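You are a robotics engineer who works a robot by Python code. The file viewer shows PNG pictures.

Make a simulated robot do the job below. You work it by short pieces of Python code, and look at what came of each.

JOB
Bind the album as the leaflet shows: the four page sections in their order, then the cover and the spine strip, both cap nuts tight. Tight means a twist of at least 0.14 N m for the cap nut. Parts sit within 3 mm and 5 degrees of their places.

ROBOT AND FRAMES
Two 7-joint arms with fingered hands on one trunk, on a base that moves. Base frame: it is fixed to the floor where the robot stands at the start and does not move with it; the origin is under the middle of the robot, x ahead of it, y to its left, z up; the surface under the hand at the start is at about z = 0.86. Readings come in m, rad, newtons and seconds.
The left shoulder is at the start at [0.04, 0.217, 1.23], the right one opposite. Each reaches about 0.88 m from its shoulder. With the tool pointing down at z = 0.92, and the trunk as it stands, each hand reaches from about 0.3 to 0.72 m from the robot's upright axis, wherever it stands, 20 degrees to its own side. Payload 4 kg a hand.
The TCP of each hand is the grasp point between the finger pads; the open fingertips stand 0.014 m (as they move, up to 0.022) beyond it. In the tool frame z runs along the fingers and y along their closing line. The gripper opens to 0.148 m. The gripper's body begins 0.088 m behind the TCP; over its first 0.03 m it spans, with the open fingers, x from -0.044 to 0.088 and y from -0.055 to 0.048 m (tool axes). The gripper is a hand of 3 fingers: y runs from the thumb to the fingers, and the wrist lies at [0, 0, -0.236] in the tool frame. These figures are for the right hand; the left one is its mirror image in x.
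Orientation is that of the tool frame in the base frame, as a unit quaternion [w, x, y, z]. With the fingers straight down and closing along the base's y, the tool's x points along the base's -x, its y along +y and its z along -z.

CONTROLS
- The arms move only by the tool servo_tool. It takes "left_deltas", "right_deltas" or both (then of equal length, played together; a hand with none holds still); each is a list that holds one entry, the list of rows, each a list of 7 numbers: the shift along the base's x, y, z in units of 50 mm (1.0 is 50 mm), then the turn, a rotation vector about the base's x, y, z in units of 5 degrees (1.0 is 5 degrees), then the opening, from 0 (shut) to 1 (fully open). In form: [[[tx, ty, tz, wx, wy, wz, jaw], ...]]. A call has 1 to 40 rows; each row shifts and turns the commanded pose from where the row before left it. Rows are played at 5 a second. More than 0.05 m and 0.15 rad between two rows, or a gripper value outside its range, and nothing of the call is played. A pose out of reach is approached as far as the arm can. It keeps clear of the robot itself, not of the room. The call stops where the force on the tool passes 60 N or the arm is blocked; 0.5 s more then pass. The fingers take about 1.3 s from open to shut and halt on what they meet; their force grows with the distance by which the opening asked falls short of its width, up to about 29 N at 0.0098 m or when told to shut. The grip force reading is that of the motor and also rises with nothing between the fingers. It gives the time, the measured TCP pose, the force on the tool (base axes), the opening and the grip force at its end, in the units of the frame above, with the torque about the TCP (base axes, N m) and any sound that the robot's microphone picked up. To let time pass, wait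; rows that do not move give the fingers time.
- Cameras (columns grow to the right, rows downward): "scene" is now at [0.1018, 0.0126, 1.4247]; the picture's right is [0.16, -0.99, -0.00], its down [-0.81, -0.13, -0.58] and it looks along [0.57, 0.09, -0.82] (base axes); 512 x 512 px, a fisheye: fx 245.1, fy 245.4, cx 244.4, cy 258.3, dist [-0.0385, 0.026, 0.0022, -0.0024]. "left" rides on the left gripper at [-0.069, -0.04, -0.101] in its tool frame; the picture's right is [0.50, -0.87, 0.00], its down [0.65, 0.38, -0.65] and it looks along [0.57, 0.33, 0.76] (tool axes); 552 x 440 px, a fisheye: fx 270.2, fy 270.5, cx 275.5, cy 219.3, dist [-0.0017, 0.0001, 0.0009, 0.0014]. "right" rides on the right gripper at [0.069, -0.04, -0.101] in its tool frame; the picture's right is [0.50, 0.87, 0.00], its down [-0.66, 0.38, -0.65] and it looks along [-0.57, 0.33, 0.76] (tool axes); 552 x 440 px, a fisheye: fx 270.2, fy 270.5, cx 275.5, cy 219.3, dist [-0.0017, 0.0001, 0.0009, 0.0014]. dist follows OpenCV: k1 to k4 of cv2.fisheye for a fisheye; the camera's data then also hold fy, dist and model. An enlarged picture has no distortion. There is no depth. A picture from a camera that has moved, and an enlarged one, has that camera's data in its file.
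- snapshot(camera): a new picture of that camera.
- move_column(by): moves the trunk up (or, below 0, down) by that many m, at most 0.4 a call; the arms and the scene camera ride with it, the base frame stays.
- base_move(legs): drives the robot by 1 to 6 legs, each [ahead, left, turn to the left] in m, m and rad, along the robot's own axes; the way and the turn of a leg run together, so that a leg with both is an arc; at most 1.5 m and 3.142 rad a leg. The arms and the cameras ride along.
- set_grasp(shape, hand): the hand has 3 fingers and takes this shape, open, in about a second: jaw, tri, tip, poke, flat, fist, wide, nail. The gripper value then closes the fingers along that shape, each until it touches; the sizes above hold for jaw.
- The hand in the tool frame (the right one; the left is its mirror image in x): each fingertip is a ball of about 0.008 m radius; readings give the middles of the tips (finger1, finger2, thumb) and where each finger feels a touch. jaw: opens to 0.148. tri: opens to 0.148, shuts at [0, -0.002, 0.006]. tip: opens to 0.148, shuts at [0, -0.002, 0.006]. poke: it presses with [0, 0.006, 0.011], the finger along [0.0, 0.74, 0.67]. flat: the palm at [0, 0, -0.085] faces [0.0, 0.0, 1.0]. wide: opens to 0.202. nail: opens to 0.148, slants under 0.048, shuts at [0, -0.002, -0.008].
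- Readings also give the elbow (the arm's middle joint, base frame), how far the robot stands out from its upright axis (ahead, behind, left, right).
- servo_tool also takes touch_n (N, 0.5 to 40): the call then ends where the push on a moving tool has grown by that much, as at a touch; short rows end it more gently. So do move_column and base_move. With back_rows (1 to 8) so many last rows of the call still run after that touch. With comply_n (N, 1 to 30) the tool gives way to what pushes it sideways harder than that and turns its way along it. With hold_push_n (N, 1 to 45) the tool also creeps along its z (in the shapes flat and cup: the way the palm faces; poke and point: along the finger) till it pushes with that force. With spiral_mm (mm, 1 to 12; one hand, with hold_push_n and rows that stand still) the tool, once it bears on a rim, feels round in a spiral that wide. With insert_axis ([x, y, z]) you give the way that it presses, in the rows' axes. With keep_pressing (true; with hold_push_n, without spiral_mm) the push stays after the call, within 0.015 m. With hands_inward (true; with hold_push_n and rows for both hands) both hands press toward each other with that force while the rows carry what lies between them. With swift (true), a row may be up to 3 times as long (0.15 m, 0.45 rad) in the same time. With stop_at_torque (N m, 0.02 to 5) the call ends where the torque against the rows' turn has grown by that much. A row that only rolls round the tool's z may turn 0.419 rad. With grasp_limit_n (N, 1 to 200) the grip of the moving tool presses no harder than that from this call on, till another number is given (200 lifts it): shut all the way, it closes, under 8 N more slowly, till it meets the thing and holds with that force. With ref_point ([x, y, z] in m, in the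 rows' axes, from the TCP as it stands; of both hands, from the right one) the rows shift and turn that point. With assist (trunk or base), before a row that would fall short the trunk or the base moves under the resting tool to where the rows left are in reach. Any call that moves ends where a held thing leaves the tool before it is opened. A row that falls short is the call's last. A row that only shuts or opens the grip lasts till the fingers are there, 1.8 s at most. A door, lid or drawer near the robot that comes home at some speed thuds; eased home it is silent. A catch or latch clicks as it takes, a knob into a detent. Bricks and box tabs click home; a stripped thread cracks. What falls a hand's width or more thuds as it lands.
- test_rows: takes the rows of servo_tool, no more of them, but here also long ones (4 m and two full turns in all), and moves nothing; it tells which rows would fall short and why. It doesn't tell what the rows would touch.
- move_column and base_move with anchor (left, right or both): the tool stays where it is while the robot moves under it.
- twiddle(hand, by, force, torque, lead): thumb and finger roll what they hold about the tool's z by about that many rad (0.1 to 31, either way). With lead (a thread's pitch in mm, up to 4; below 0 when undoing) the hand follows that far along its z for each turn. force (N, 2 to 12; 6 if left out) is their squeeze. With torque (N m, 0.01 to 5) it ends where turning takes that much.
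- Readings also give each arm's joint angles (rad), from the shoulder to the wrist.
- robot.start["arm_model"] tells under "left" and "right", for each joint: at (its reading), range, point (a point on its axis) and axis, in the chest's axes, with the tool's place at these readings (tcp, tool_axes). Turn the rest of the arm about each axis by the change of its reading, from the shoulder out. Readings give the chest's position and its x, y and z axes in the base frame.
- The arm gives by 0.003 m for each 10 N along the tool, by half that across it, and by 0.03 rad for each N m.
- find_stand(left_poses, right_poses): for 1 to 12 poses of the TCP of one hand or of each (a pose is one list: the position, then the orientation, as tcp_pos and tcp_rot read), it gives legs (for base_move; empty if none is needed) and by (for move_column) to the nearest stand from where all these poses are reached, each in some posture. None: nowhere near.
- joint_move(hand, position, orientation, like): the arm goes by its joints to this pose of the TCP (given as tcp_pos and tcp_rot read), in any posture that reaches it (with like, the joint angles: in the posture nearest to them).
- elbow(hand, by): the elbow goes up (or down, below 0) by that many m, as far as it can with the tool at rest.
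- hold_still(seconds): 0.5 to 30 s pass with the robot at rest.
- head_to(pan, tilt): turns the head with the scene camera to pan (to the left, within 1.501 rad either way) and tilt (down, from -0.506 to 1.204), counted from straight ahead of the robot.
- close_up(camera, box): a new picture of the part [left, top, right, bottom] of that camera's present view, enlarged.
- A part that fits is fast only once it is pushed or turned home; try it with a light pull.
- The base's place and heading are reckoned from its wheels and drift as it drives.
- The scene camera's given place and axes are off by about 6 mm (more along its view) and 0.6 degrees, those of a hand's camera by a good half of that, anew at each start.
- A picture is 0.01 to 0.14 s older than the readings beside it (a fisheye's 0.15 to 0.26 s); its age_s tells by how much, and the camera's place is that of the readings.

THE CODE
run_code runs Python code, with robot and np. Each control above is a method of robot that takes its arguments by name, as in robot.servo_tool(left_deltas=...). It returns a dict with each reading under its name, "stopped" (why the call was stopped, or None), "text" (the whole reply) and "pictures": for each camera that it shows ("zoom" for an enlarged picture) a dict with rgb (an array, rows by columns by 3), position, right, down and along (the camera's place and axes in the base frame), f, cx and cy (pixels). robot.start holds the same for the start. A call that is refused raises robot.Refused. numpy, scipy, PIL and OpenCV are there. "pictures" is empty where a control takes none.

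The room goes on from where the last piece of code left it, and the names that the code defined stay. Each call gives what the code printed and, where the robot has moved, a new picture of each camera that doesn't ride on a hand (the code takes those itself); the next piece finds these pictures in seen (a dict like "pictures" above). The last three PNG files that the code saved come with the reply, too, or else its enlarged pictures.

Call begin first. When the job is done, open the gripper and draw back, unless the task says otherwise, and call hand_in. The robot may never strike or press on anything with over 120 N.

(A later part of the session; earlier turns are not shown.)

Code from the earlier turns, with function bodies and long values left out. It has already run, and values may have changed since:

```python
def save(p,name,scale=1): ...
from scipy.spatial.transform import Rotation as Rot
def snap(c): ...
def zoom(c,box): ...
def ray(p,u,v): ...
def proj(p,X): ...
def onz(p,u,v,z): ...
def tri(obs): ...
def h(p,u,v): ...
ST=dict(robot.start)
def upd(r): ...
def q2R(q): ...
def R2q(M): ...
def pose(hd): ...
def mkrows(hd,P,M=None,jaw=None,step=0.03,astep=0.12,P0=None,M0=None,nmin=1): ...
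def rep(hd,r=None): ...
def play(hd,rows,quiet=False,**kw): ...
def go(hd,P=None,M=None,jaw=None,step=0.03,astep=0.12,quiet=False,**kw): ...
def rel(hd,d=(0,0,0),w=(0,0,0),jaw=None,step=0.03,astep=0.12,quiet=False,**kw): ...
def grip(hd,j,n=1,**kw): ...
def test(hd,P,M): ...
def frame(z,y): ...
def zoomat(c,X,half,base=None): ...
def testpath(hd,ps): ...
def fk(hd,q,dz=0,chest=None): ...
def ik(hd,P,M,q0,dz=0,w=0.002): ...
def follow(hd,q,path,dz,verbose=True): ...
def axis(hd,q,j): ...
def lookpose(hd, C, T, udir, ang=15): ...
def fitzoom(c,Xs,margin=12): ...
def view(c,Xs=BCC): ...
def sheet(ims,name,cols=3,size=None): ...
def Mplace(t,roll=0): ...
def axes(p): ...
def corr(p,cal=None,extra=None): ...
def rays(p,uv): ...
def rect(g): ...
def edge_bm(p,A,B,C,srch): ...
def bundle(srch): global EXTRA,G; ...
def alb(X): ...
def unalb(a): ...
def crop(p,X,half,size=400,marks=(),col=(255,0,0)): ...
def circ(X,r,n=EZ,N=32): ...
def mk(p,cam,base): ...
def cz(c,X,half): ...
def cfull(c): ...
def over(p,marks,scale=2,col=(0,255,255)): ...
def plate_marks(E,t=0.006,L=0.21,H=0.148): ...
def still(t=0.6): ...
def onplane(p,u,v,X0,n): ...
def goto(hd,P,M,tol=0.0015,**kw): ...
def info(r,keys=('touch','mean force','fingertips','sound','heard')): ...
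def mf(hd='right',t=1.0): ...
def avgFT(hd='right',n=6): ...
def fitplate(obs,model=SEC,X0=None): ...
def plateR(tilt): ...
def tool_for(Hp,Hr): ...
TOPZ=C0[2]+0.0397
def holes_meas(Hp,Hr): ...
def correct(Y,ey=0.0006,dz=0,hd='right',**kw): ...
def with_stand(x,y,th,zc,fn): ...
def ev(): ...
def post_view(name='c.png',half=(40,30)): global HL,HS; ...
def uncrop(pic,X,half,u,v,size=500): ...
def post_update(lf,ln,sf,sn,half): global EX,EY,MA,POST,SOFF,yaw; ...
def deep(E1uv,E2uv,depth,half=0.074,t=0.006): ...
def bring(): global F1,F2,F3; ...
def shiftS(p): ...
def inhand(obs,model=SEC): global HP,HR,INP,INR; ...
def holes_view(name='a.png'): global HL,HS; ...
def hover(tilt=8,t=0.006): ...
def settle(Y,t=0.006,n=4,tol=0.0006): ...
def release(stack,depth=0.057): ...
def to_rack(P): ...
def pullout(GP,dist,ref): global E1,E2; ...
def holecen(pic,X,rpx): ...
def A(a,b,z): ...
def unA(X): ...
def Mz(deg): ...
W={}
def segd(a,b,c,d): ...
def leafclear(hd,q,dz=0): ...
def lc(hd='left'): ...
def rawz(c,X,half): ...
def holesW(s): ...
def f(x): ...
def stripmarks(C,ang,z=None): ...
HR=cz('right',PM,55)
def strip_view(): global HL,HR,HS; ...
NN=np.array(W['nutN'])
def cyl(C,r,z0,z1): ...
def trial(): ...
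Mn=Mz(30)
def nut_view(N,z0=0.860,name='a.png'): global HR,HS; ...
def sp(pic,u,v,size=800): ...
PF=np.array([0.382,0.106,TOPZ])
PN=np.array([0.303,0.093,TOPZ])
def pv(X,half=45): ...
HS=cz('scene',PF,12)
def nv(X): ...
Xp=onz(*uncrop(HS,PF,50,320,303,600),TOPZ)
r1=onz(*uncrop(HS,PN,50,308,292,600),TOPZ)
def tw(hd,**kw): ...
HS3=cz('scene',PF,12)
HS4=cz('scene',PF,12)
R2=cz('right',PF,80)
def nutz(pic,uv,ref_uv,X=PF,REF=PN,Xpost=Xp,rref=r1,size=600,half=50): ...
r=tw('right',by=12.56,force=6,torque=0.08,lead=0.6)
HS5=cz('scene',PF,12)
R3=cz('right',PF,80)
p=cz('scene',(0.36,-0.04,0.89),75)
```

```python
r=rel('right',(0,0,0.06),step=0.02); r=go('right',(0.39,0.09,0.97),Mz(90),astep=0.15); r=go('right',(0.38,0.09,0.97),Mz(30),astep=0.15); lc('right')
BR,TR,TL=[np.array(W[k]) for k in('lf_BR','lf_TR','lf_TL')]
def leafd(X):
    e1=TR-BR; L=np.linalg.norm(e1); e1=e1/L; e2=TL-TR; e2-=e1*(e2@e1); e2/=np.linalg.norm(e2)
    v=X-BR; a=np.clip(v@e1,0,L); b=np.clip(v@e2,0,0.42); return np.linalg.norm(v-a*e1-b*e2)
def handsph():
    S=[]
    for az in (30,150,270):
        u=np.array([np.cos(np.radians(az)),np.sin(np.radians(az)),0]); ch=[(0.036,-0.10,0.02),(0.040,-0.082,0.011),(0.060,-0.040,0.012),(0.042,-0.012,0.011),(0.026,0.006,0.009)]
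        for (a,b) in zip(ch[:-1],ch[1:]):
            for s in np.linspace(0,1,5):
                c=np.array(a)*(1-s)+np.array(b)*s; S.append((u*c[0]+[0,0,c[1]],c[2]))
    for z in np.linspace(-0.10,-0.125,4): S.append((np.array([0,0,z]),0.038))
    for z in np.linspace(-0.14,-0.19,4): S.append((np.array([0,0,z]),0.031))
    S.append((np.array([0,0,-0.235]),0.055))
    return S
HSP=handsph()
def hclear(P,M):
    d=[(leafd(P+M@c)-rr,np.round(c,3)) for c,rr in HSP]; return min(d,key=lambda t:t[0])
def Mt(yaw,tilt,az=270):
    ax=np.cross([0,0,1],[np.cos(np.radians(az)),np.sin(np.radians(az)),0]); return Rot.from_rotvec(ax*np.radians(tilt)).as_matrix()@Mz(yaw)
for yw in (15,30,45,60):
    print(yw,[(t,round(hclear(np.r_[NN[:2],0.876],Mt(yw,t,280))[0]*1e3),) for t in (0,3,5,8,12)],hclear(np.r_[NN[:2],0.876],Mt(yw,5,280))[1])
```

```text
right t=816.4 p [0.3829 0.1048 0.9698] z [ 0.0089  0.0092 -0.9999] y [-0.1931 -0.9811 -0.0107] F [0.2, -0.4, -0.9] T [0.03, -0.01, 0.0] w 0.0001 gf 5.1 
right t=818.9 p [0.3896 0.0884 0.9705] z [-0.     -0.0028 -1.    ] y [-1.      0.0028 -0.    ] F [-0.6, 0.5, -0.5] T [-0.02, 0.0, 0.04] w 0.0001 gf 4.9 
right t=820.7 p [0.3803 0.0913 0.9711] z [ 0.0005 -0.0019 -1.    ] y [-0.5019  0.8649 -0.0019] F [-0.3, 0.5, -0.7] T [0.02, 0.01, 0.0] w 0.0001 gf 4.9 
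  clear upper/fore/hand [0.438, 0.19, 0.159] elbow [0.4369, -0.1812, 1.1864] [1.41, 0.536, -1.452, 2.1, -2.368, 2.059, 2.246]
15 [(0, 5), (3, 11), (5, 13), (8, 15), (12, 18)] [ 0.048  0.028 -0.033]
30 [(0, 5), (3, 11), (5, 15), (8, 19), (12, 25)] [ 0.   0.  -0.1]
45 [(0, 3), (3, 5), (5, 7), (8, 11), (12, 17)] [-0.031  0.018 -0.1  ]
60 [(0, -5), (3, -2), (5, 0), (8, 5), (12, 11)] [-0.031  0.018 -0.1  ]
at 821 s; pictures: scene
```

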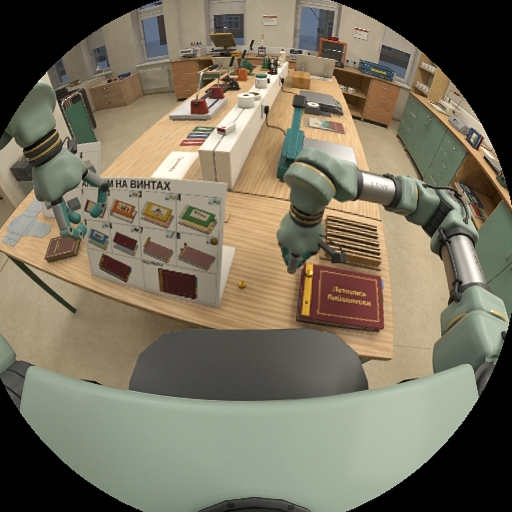

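```python
Mq=Mt(25,5,280)
for P in ([0.36,0.14,0.93],[0.355,0.16,0.895],[0.35,0.18,0.895],[0.3454,0.2014,0.895],[0.3454,0.2014,0.877],[0.364,0.16,0.877]): print(P,hclear(np.array(P),Mq))
testpath('right',[((0.36,0.14,0.93),Mq),((0.3454,0.2014,0.895),Mq),((0.3454,0.2014,0.875),Mq)])
r=go('right',(0.36,0.14,0.94),Mq,jaw=0.22,step=0.02); r=go('right',(0.353,0.175,0.897),Mq,step=0.01,touch_n=3); still()
def hv(N,name='a.png'):
    global HR,HS
    still(); P,M=pose('right'); print('tcp',P,'clear',hclear(P,M)[0])
    HR=cz('right',np.r_[N[:2],0.868],70); HS=cz('scene',(P+[0,0,0.07]),50)
    sheet([over(HR,cyl(N,0.0097,0.86,0.869)+[np.r_[P[:2],0.869]]),over(HS,[np.array([BR,TR])]),cfull('right')],name,3,700)
hv(NN)
```

```text
[0.36, 0.14, 0.93] (np.float64(0.06906748395038312), array([-0.031,  0.018, -0.1  ]))
[0.355, 0.16, 0.895] (np.float64(0.05194572999242693), array([-0.031,  0.018, -0.1  ]))
[0.35, 0.18, 0.895] (np.float64(0.03211276879463633), array([-0.031,  0.018, -0.1  ]))
[0.3454, 0.2014, 0.895] (np.float64(0.012433298355361947), array([-0.031,  0.018, -0.1  ]))
[0.3454, 0.2014, 0.877] (np.float64(0.014801167159519582), array([ 0. ,  0. , -0.1]))
[0.364, 0.16, 0.877] (np.float64(0.059644460316339666), array([ 0.   ,  0.   , -0.108]))
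3 every row is in reach
right fingertips at the last pose, as now bent (base frame): [[0.338, 0.202, 0.867], [0.349, 0.207, 0.868], [0.348, 0.195, 0.866]]
right t=821.9 p [0.3587 0.1402 0.9389] z [-0.0117  0.0895 -0.9959] y [-0.4236  0.9017  0.086 ] F [-0.4, -0.6, -0.6] T [0.01, 0.01, 0.02] w 0.0327 gf 0.1 
right t=824.6 p [0.3533 0.1747 0.8967] z [-0.0117  0.0895 -0.9959] y [-0.4236  0.9017  0.086 ] F [-0.2, 0.3, 0.2] T [-0.01, -0.01, -0.02] w 0.033 gf 0.0 
tcp [0.3532 0.1748 0.897 ] clear 0.037796818277795574
at 826 s; pictures: scene
```

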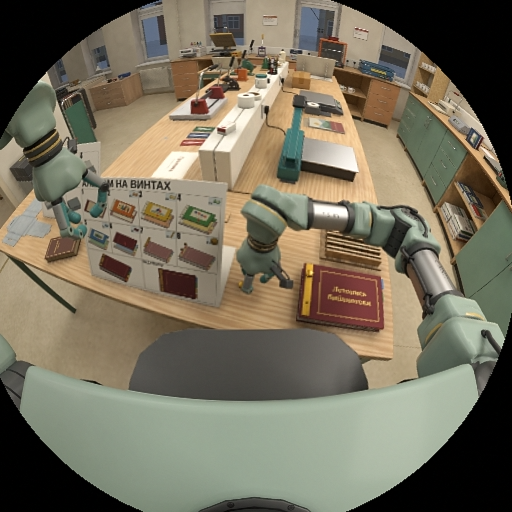

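```python
def hv(N,name='a.png'):
    global HR,HS
    still(); P,M=pose('right'); print('tcp',P,'clear',hclear(P,M)[0])
    HR=cz('right',np.r_[N[:2],0.868],70); HS=cz('scene',(P+[0,0,0.07]),50)
    sheet([over(HR,cyl(N,0.0097,0.86,0.869)+[np.r_[P[:2],0.869]]),over(HS,[np.array([BR,TR])])],name,2,800); save(cfull('right'),'b.png',2)
hv(NN)
```

```text
tcp [0.3533 0.1748 0.897 ] clear 0.03784172781769814
at 826 s; pictures: scene, a.png, b.png
```

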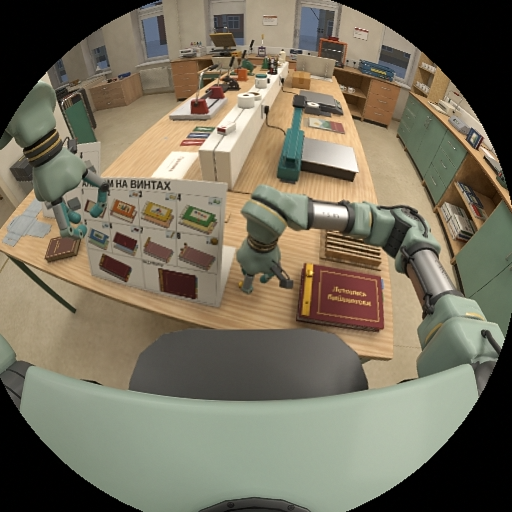

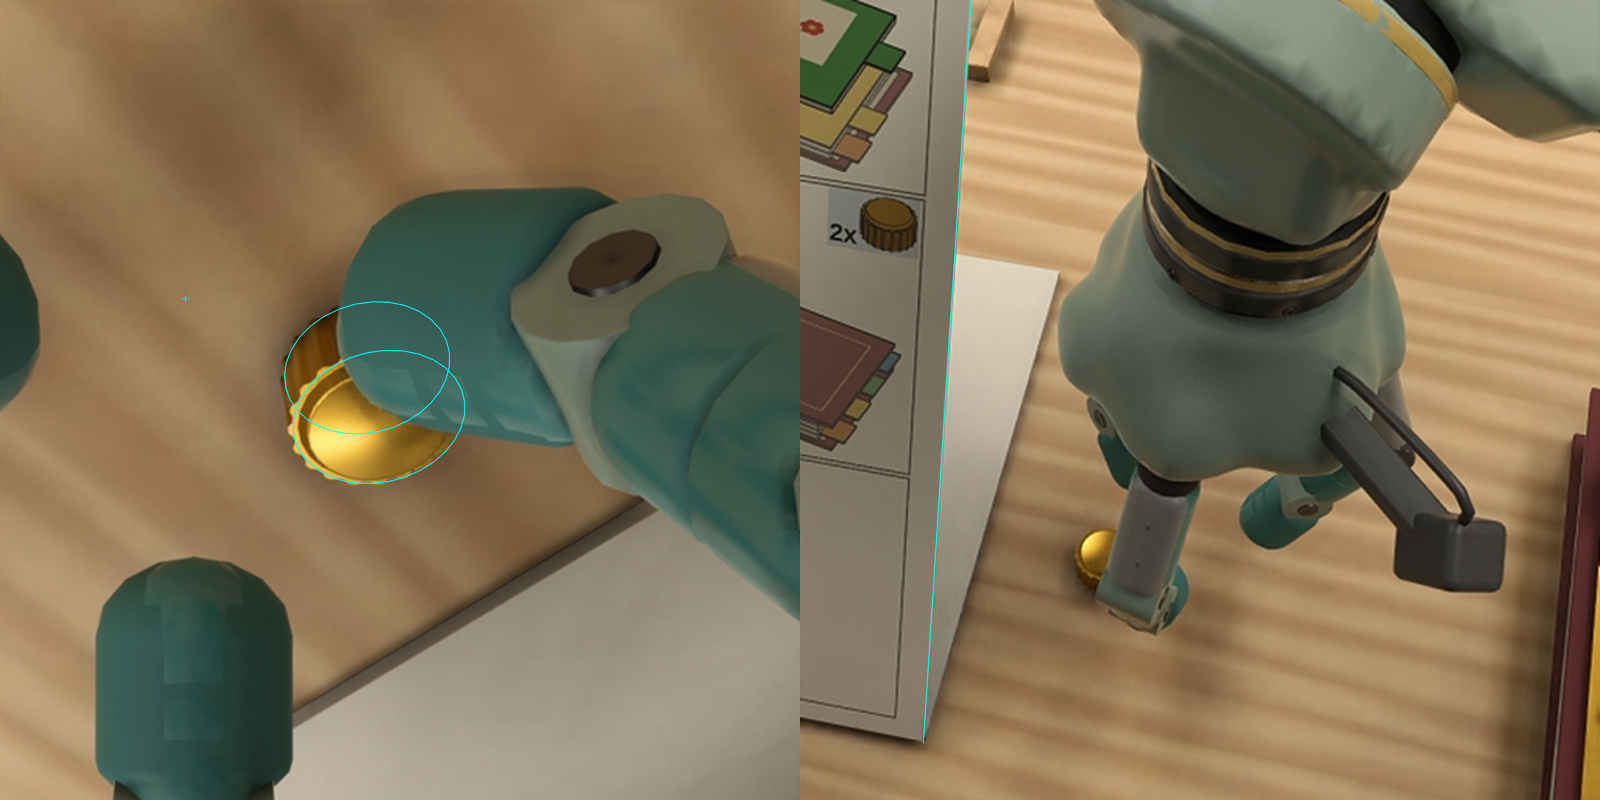

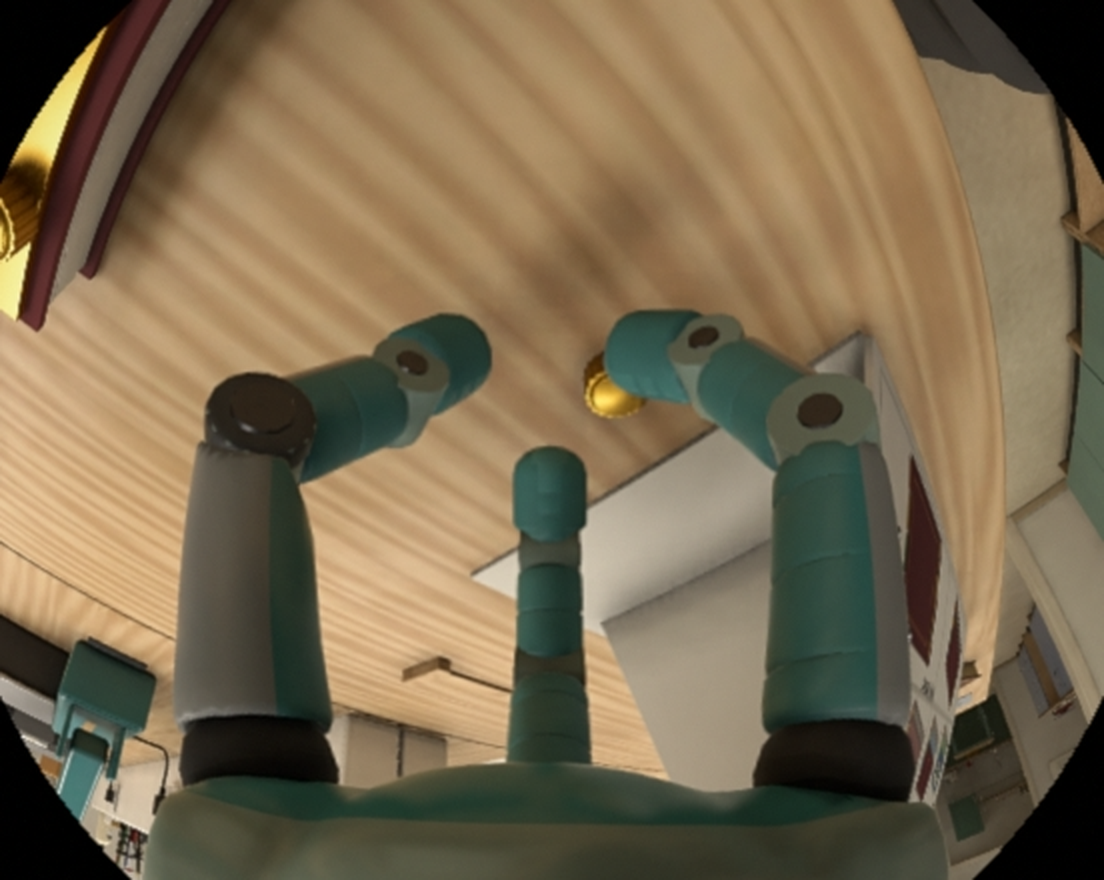

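```python
u=np.array([np.cos(np.radians(115)),np.sin(np.radians(115)),0])
S0=np.r_[NN[:2],0.8795]-0.030*u
r=go('right',S0+[0,0,0.015],Mq,jaw=0.24,step=0.005); r=go('right',S0,Mq,step=0.003,touch_n=2); mf('right')
r=go('right',S0+0.016*u,Mq,step=0.003,touch_n=2); mf('right')
hv(NN)
```

```text
right t=827.1 p [0.3582 0.1729 0.8938] z [-0.0202  0.0836 -0.9963] y [-0.414   0.9064  0.0844] F [-0.3, -0.2, 0.4] T [-0.01, -0.03, -0.02] w 0.0358 gf 0.0 
right t=828.7 p [0.3573 0.1754 0.8794] z [-0.0147  0.0848 -0.9963] y [-0.4217  0.9029  0.0831] F [-0.6, 0.7, -0.3] T [0.0, 0.0, 0.0] w 0.0358 gf 0.1 
right meanF [0.19, 0.27, -0.15] T [0.0, -0.03, -0.01] tips [[0.0226, 0.0123, 0.0063], [-0.0226, 0.0125, 0.0057], [-0.0005, -0.0264, 0.0058]] touch None w 0.0358 gf 0.0
right t=831.1 p [0.3522 0.1886 0.8795] z [-0.0147  0.0848 -0.9963] y [-0.4217  0.9029  0.0831] F [0.2, 1.2, -0.1] T [0.02, 0.03, 0.0] w 0.0358 gf 0.1 
right meanF [0.12, 0.06, -0.13] T [0.02, -0.03, -0.02] tips [[0.0226, 0.0123, 0.0063], [-0.0226, 0.0125, 0.0057], [-0.0005, -0.0264, 0.0058]] touch None w 0.0358 gf 0.0
tcp [0.3523 0.1884 0.8796] clear 0.02903744743046798
at 833 s; pictures: scene, a.png, b.png
```

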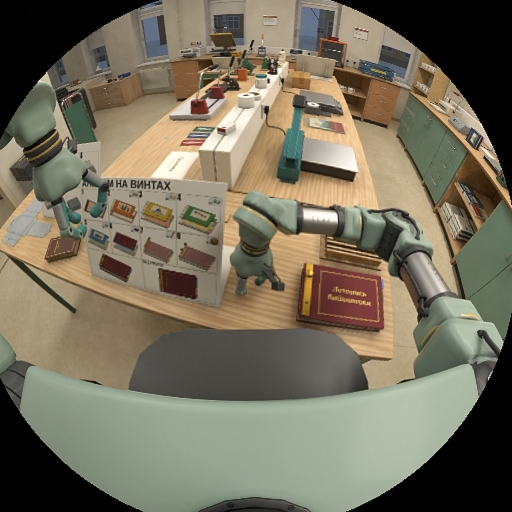

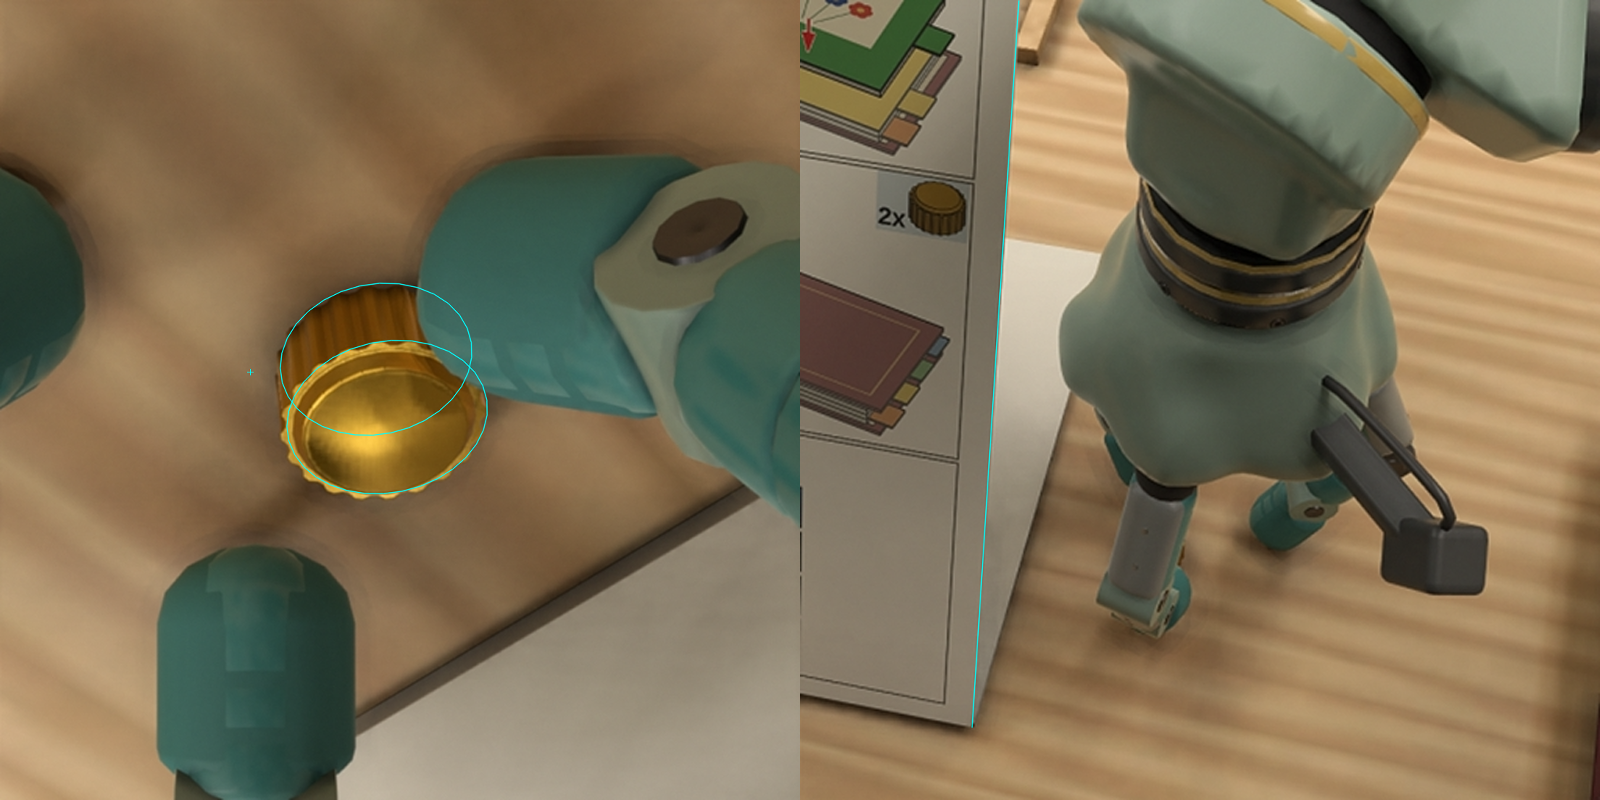

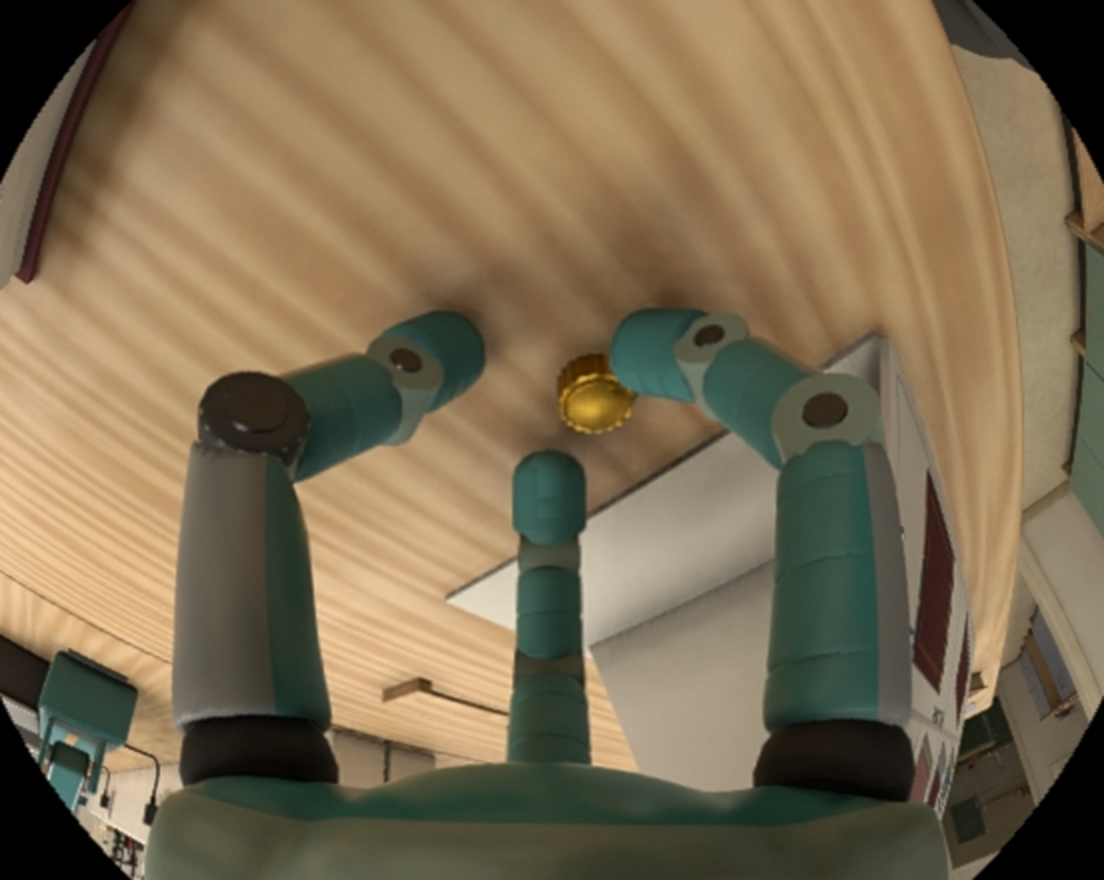

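```python
r=rel('right',0.011*u+[0,0,-0.0012],step=0.002,touch_n=2); mf('right')
r=grip('right',0.155,n=2,grasp_limit_n=2); mf('right')
hv(NN)
```

```text
right t=834.3 p [0.3475 0.1999 0.8775] z [-0.0147  0.0848 -0.9963] y [-0.4217  0.9029  0.0831] F [0.2, 0.1, -0.8] T [-0.01, -0.01, 0.03] w 0.0358 gf 0.2 
right meanF [-0.28, -0.11, -0.43] T [0.02, 0.01, -0.02] tips [[0.0226, 0.0123, 0.0063], [-0.0226, 0.0125, 0.0057], [-0.0005, -0.0264, 0.0058]] touch None w 0.0358 gf 0.1
right t=836.7 p [0.3474 0.1998 0.8776] z [-0.0151  0.0867 -0.9961] y [-0.4217  0.9027  0.085 ] F [0.4, 0.3, 0.1] T [-0.01, -0.03, 0.01] w 0.0218 gf 0.2 
right meanF [0.08, -0.06, 0.27] T [-0.03, 0.0, 0.0] tips [[0.0166, 0.0099, 0.0059], [-0.017, 0.01, 0.0064], [-0.0001, -0.0194, 0.0059]] touch None w 0.0235 gf 0.0
tcp [0.3475 0.1998 0.8775] clear 0.016965751781303107
at 838 s; pictures: scene, a.png, b.png
```

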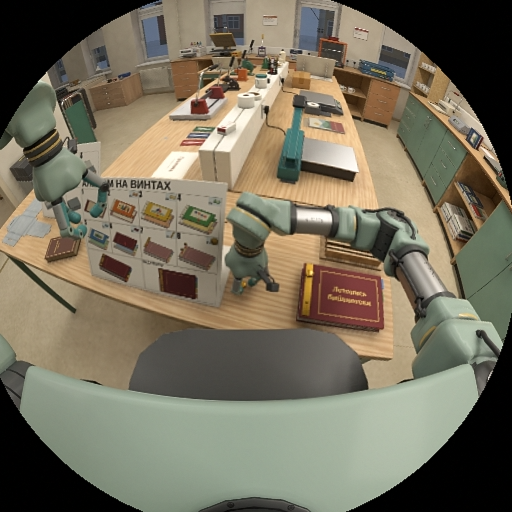

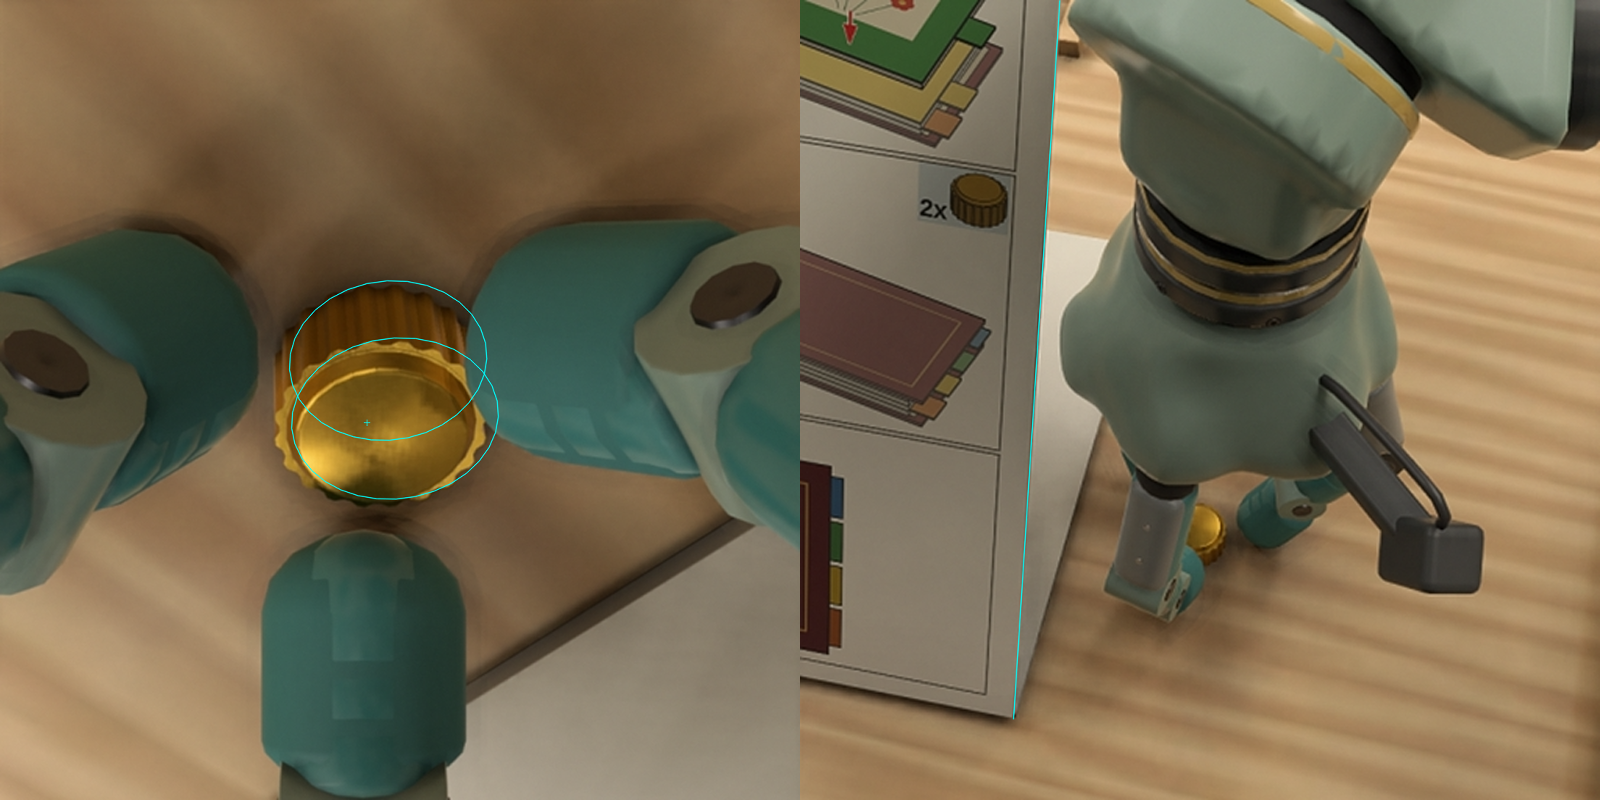

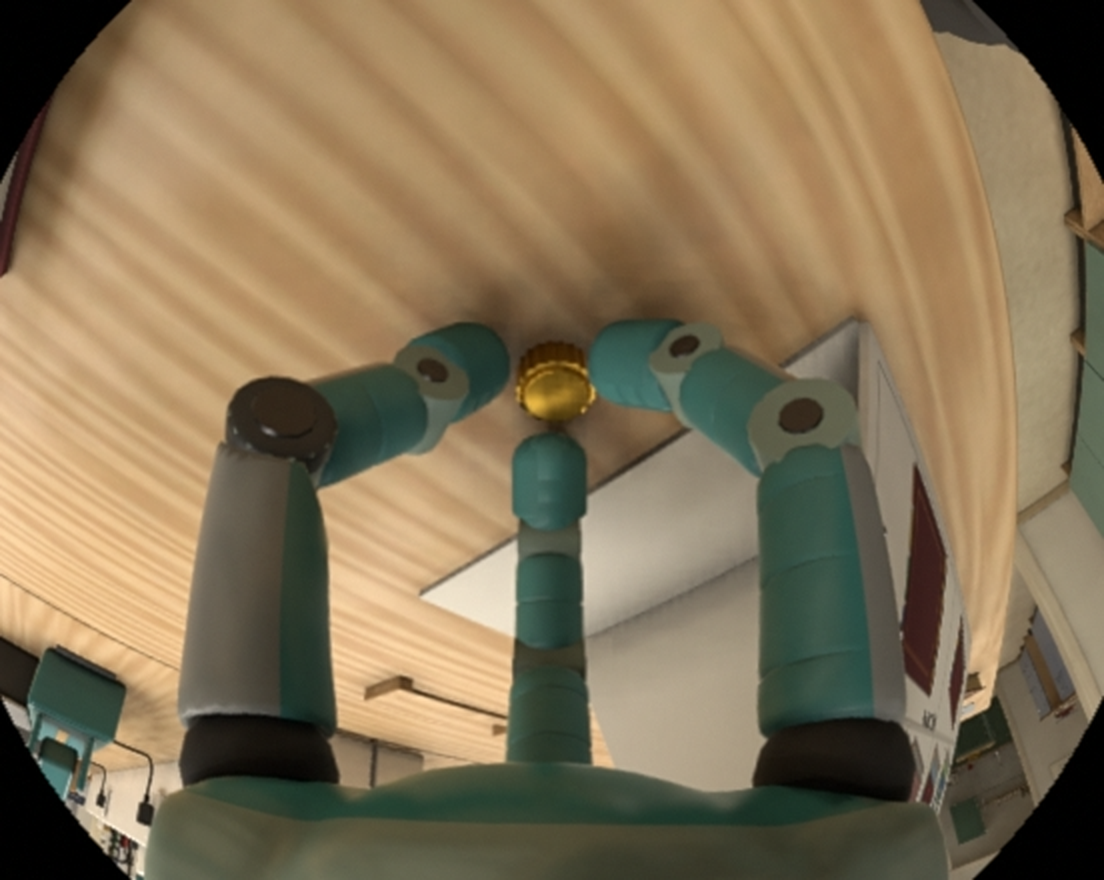

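```python
r=rel('right',-0.05*u,step=0.003,touch_n=3); mf('right')
P,M=pose('right'); NN2=np.r_[P[:2]+0.003*u[:2],0.869]
r=go('right',np.r_[NN2[:2],0.880],Mn,jaw=0.22,step=0.002,astep=0.03); 
hv(NN2)
```

```text
right t=842.1 p [0.3684 0.1534 0.8791] z [-0.0151  0.0867 -0.9961] y [-0.4217  0.9027  0.085 ] F [0.1, -0.4, -0.1] T [-0.01, -0.01, -0.03] w 0.0235 gf 0.0 
right meanF [0.16, 0.01, -0.01] T [-0.02, 0.0, -0.01] tips [[0.0166, 0.0099, 0.0059], [-0.017, 0.01, 0.0064], [-0.0001, -0.0194, 0.0059]] touch None w 0.0235 gf 0.1
right t=844.5 p [0.3659 0.1564 0.8802] z [ 0.001  -0.0039 -1.    ] y [-0.5003  0.8659 -0.0039] F [0.4, -0.4, -0.3] T [-0.05, 0.01, 0.01] w 0.0326 gf 0.1 
tcp [0.3659 0.1563 0.8802] clear 0.04829863009970365
at 845 s; pictures: scene, a.png, b.png
```

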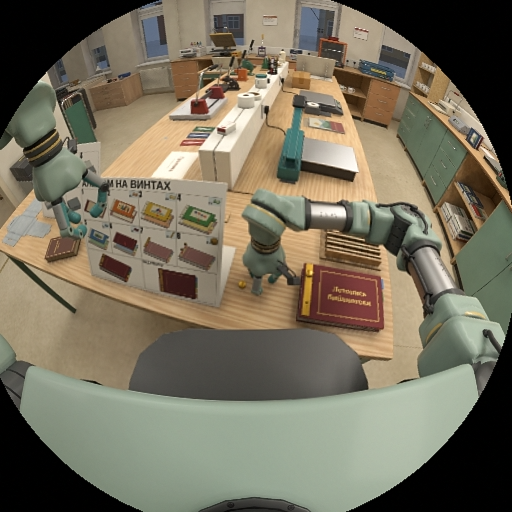

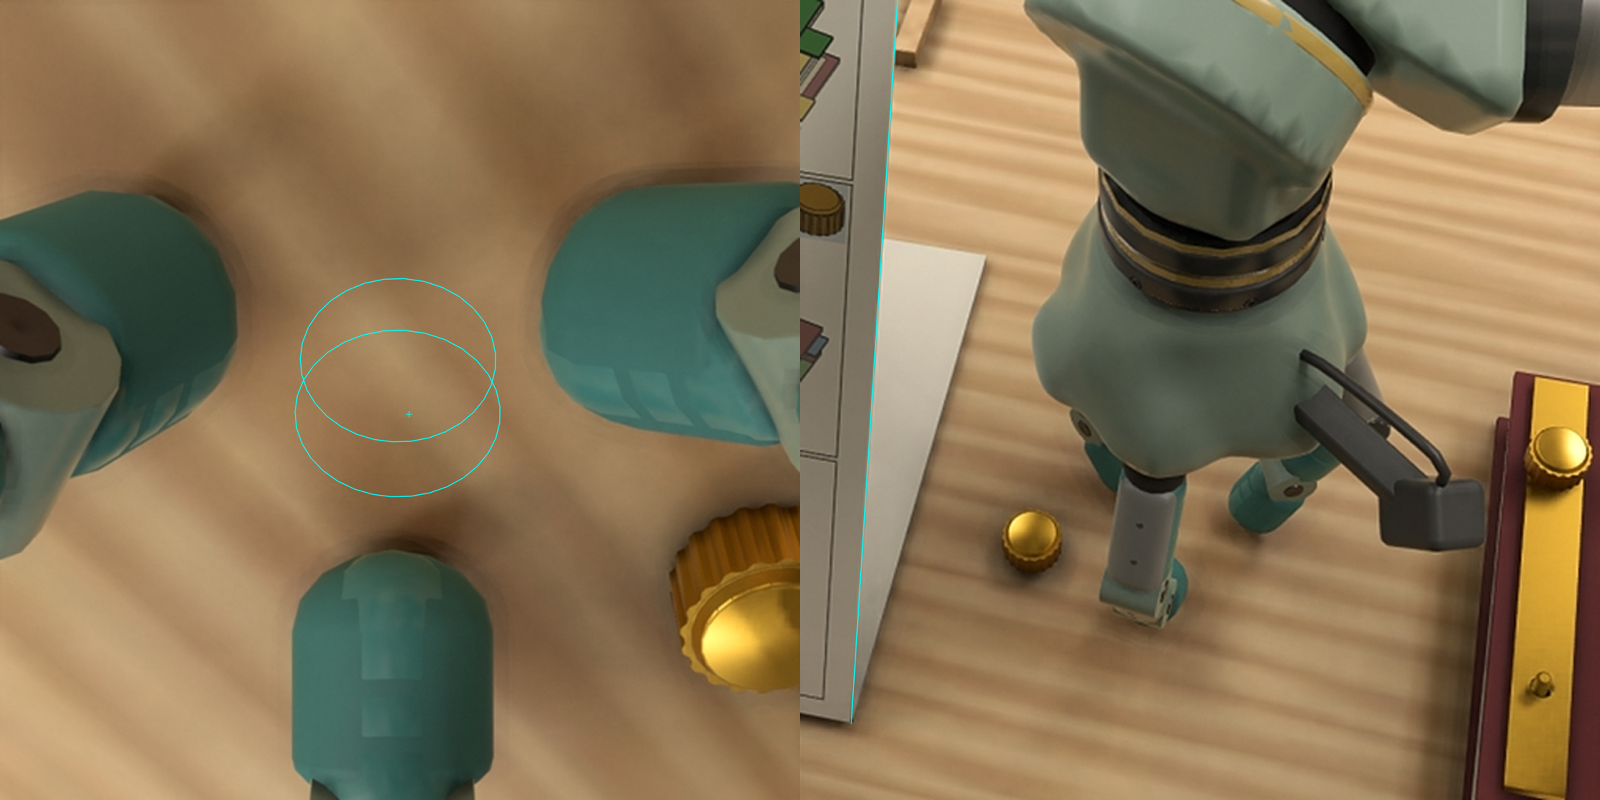

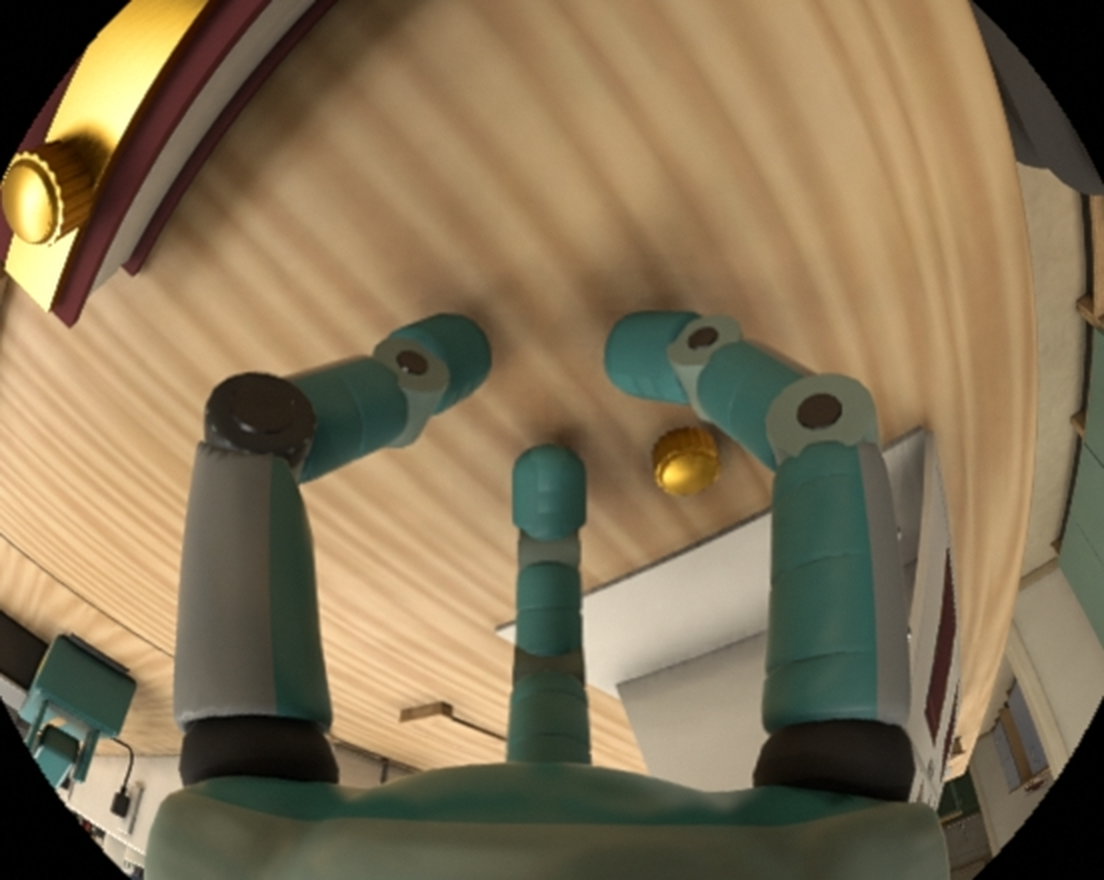

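```python
f=cfull('right'); NN=onz(*h(f,686,467),0.869); print(NN, onz(*sp(HS,232,538),0.869))
S0=np.r_[NN[:2],0.8785]-0.035*u
r=go('right',S0,Mq,jaw=0.24,step=0.004,astep=0.03,touch_n=2)
r=go('right',S0+0.032*u+[0,0,-0.001],Mq,step=0.003,touch_n=2); mf('right')
hv(NN)
```

```text
[0.3462 0.1979 0.869 ] [0.3442 0.2011 0.869 ]
right t=846.6 p [0.3603 0.1655 0.8793] z [-0.0167  0.0843 -0.9963] y [-0.4234  0.9021  0.0835] F [0.6, 0.0, -0.4] T [-0.01, -0.01, 0.01] w 0.0357 gf 0.0 
right t=849.8 p [0.3476 0.1943 0.8775] z [-0.0167  0.0843 -0.9963] y [-0.4234  0.9021  0.0835] F [0.7, 0.3, 2.4] T [-0.03, -0.01, -0.02] w 0.0346 gf 0.0 STOP:stopped in row 11 (right hand): the force on the tool changed by as much as was asked; the commanded pose now lies on the row's line, as far along as the tool got
    right_touch: [-, -, [0.0053, -0.0273, 0.0153]]
right meanF [0.39, 0.33, 1.51] T [-0.07, -0.01, -0.01] tips [[0.0224, 0.0132, 0.0054], [-0.0218, 0.0132, 0.0062], [0.0008, -0.0259, 0.0059]] touch [None, None, [0.0049, -0.0272, 0.0155]] w 0.0353 gf 0.1
tcp [0.3475 0.1943 0.8773] clear 0.021868277021819586
at 851 s; pictures: scene, a.png, b.png
```

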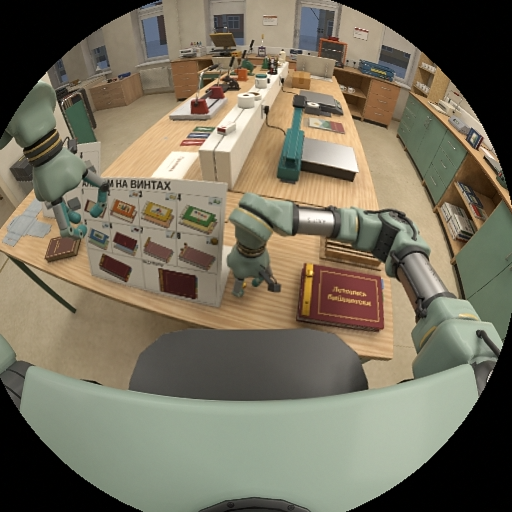

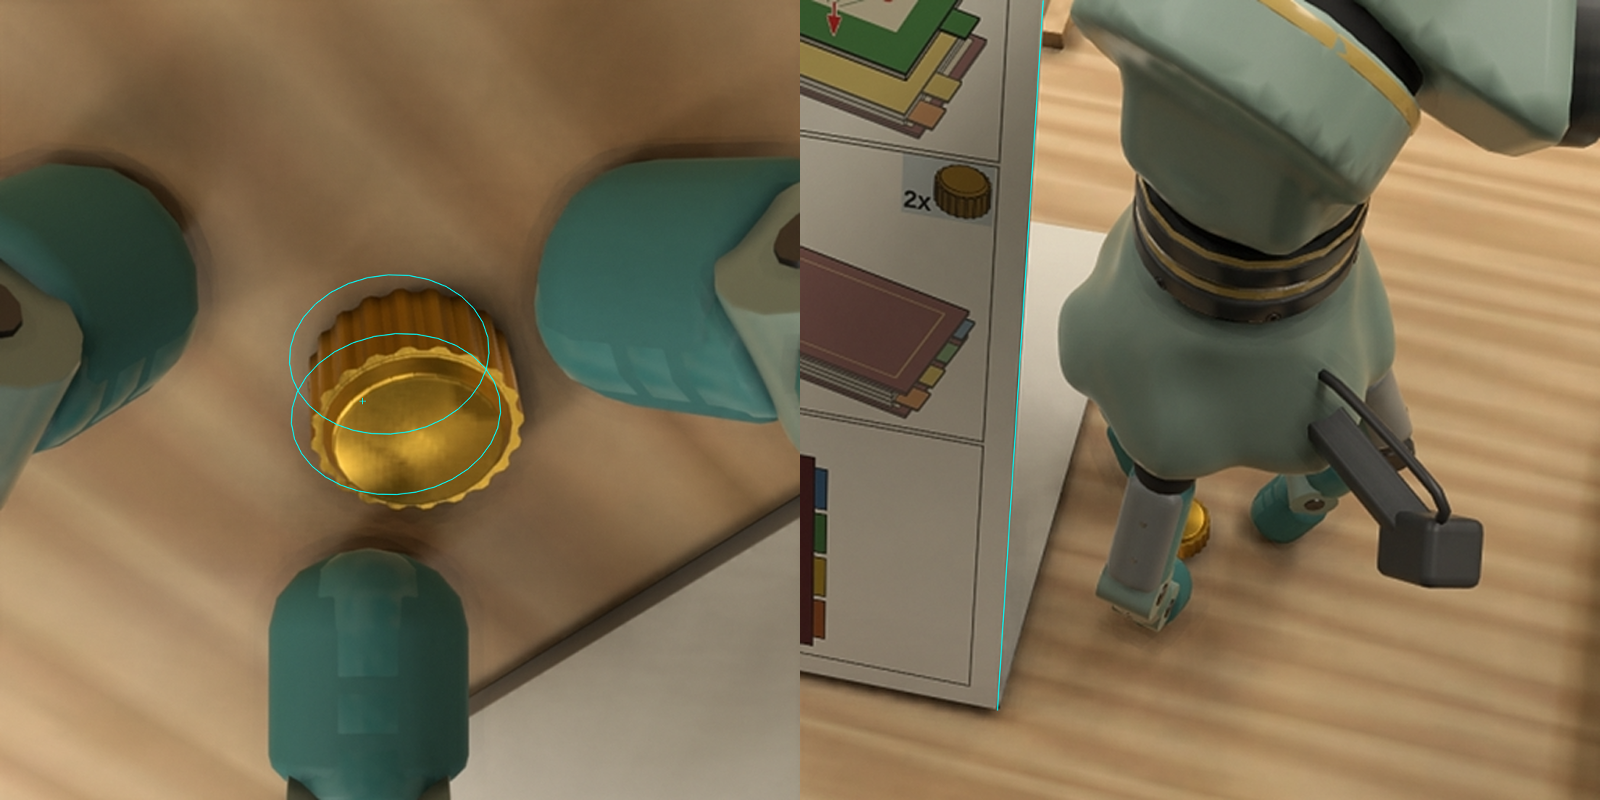

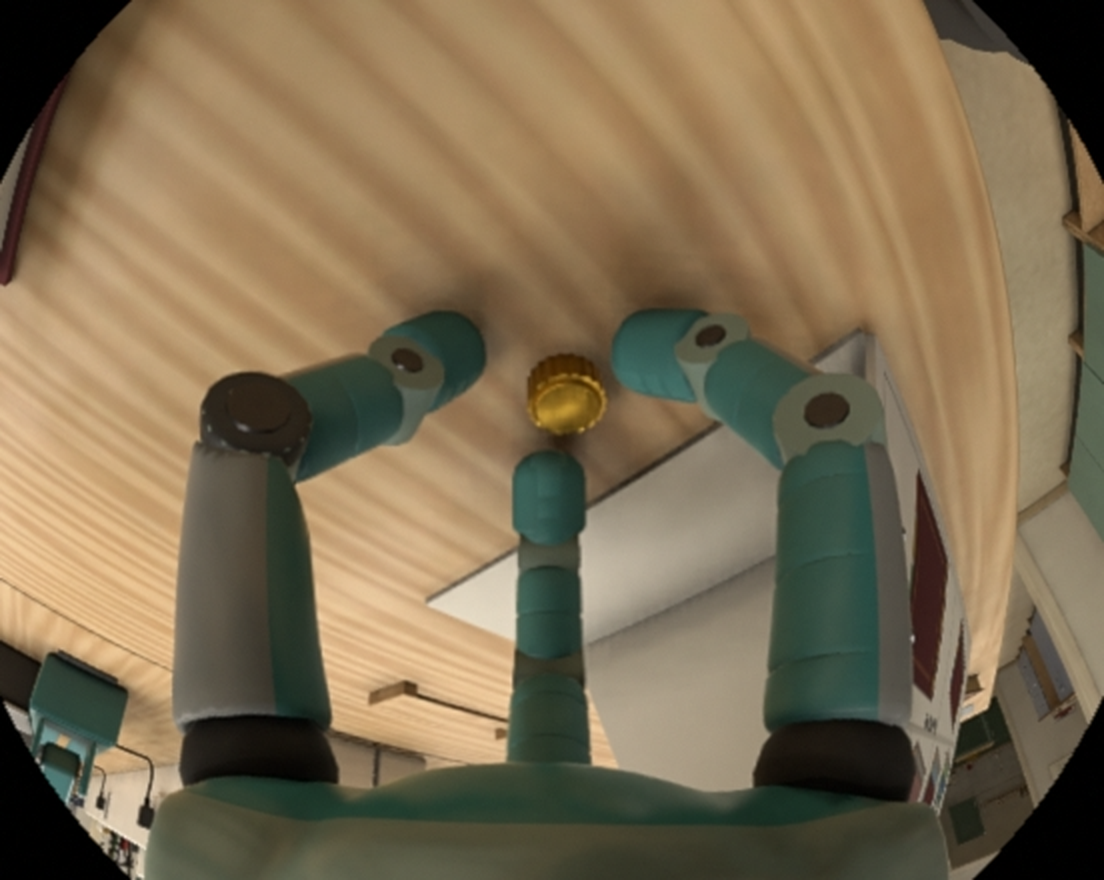

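```python
r=rel('right',0.004*u,jaw=0.185,step=0.002,grasp_limit_n=3)
r=rel('right',[0,0,-0.001],jaw=0.155,step=0.001,grasp_limit_n=3); mf('right')
r=grip('right',0.10,n=3,grasp_limit_n=3); mf('right')
hv(NN)
```

```text
right t=852.3 p [0.3457 0.1982 0.8766] z [-0.0186  0.0839 -0.9963] y [-0.4216  0.9029  0.0839] F [0.1, 0.9, -0.1] T [0.0, 0.03, 0.02] w 0.0296 gf 0.2 
right t=853.1 p [0.3455 0.1972 0.8753] z [-0.0186  0.0839 -0.9963] y [-0.4216  0.9029  0.0839] F [0.0, 0.9, 0.9] T [-0.04, -0.02, 0.03] w 0.0233 gf 0.1 
    right_touch: [[0.0085, 0.0053, 0.007], [-0.0087, 0.0046, 0.0072], [0.0051, -0.0186, 0.014]]
right meanF [-0.26, 0.45, 2.27] T [-0.06, 0.01, 0.03] tips [[0.0175, 0.0103, 0.0059], [-0.0178, 0.0094, 0.006], [-0.0001, -0.0178, 0.0057]] touch [None, None, [0.0049, -0.0195, 0.0155]] w 0.0213 gf 0.1
right t=855.0 p [0.3457 0.1993 0.877 ] z [-0.0186  0.0839 -0.9963] y [-0.4216  0.9029  0.0839] F [0.0, 0.5, 1.9] T [-0.03, -0.01, 0.01] w 0.0184 gf 2.9 
    right_touch: [[0.0081, 0.0056, 0.0076], [-0.0091, 0.0052, 0.008], [0.0005, -0.0101, 0.0066]]
right meanF [0.32, -0.19, 1.0] T [-0.03, -0.02, 0.01] tips [[0.0145, 0.0083, 0.0055], [-0.0143, 0.0078, 0.0053], [-0.0004, -0.0144, 0.0064]] touch [[0.0084, 0.0048, 0.0071], [-0.0094, 0.0054, 0.0076], [0.001, -0.0086, 0.0068]] w 0.0185 gf 3.4
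tcp [0.3457 0.1992 0.8769] clear 0.01691089433414479
at 857 s; pictures: scene, a.png, b.png
```

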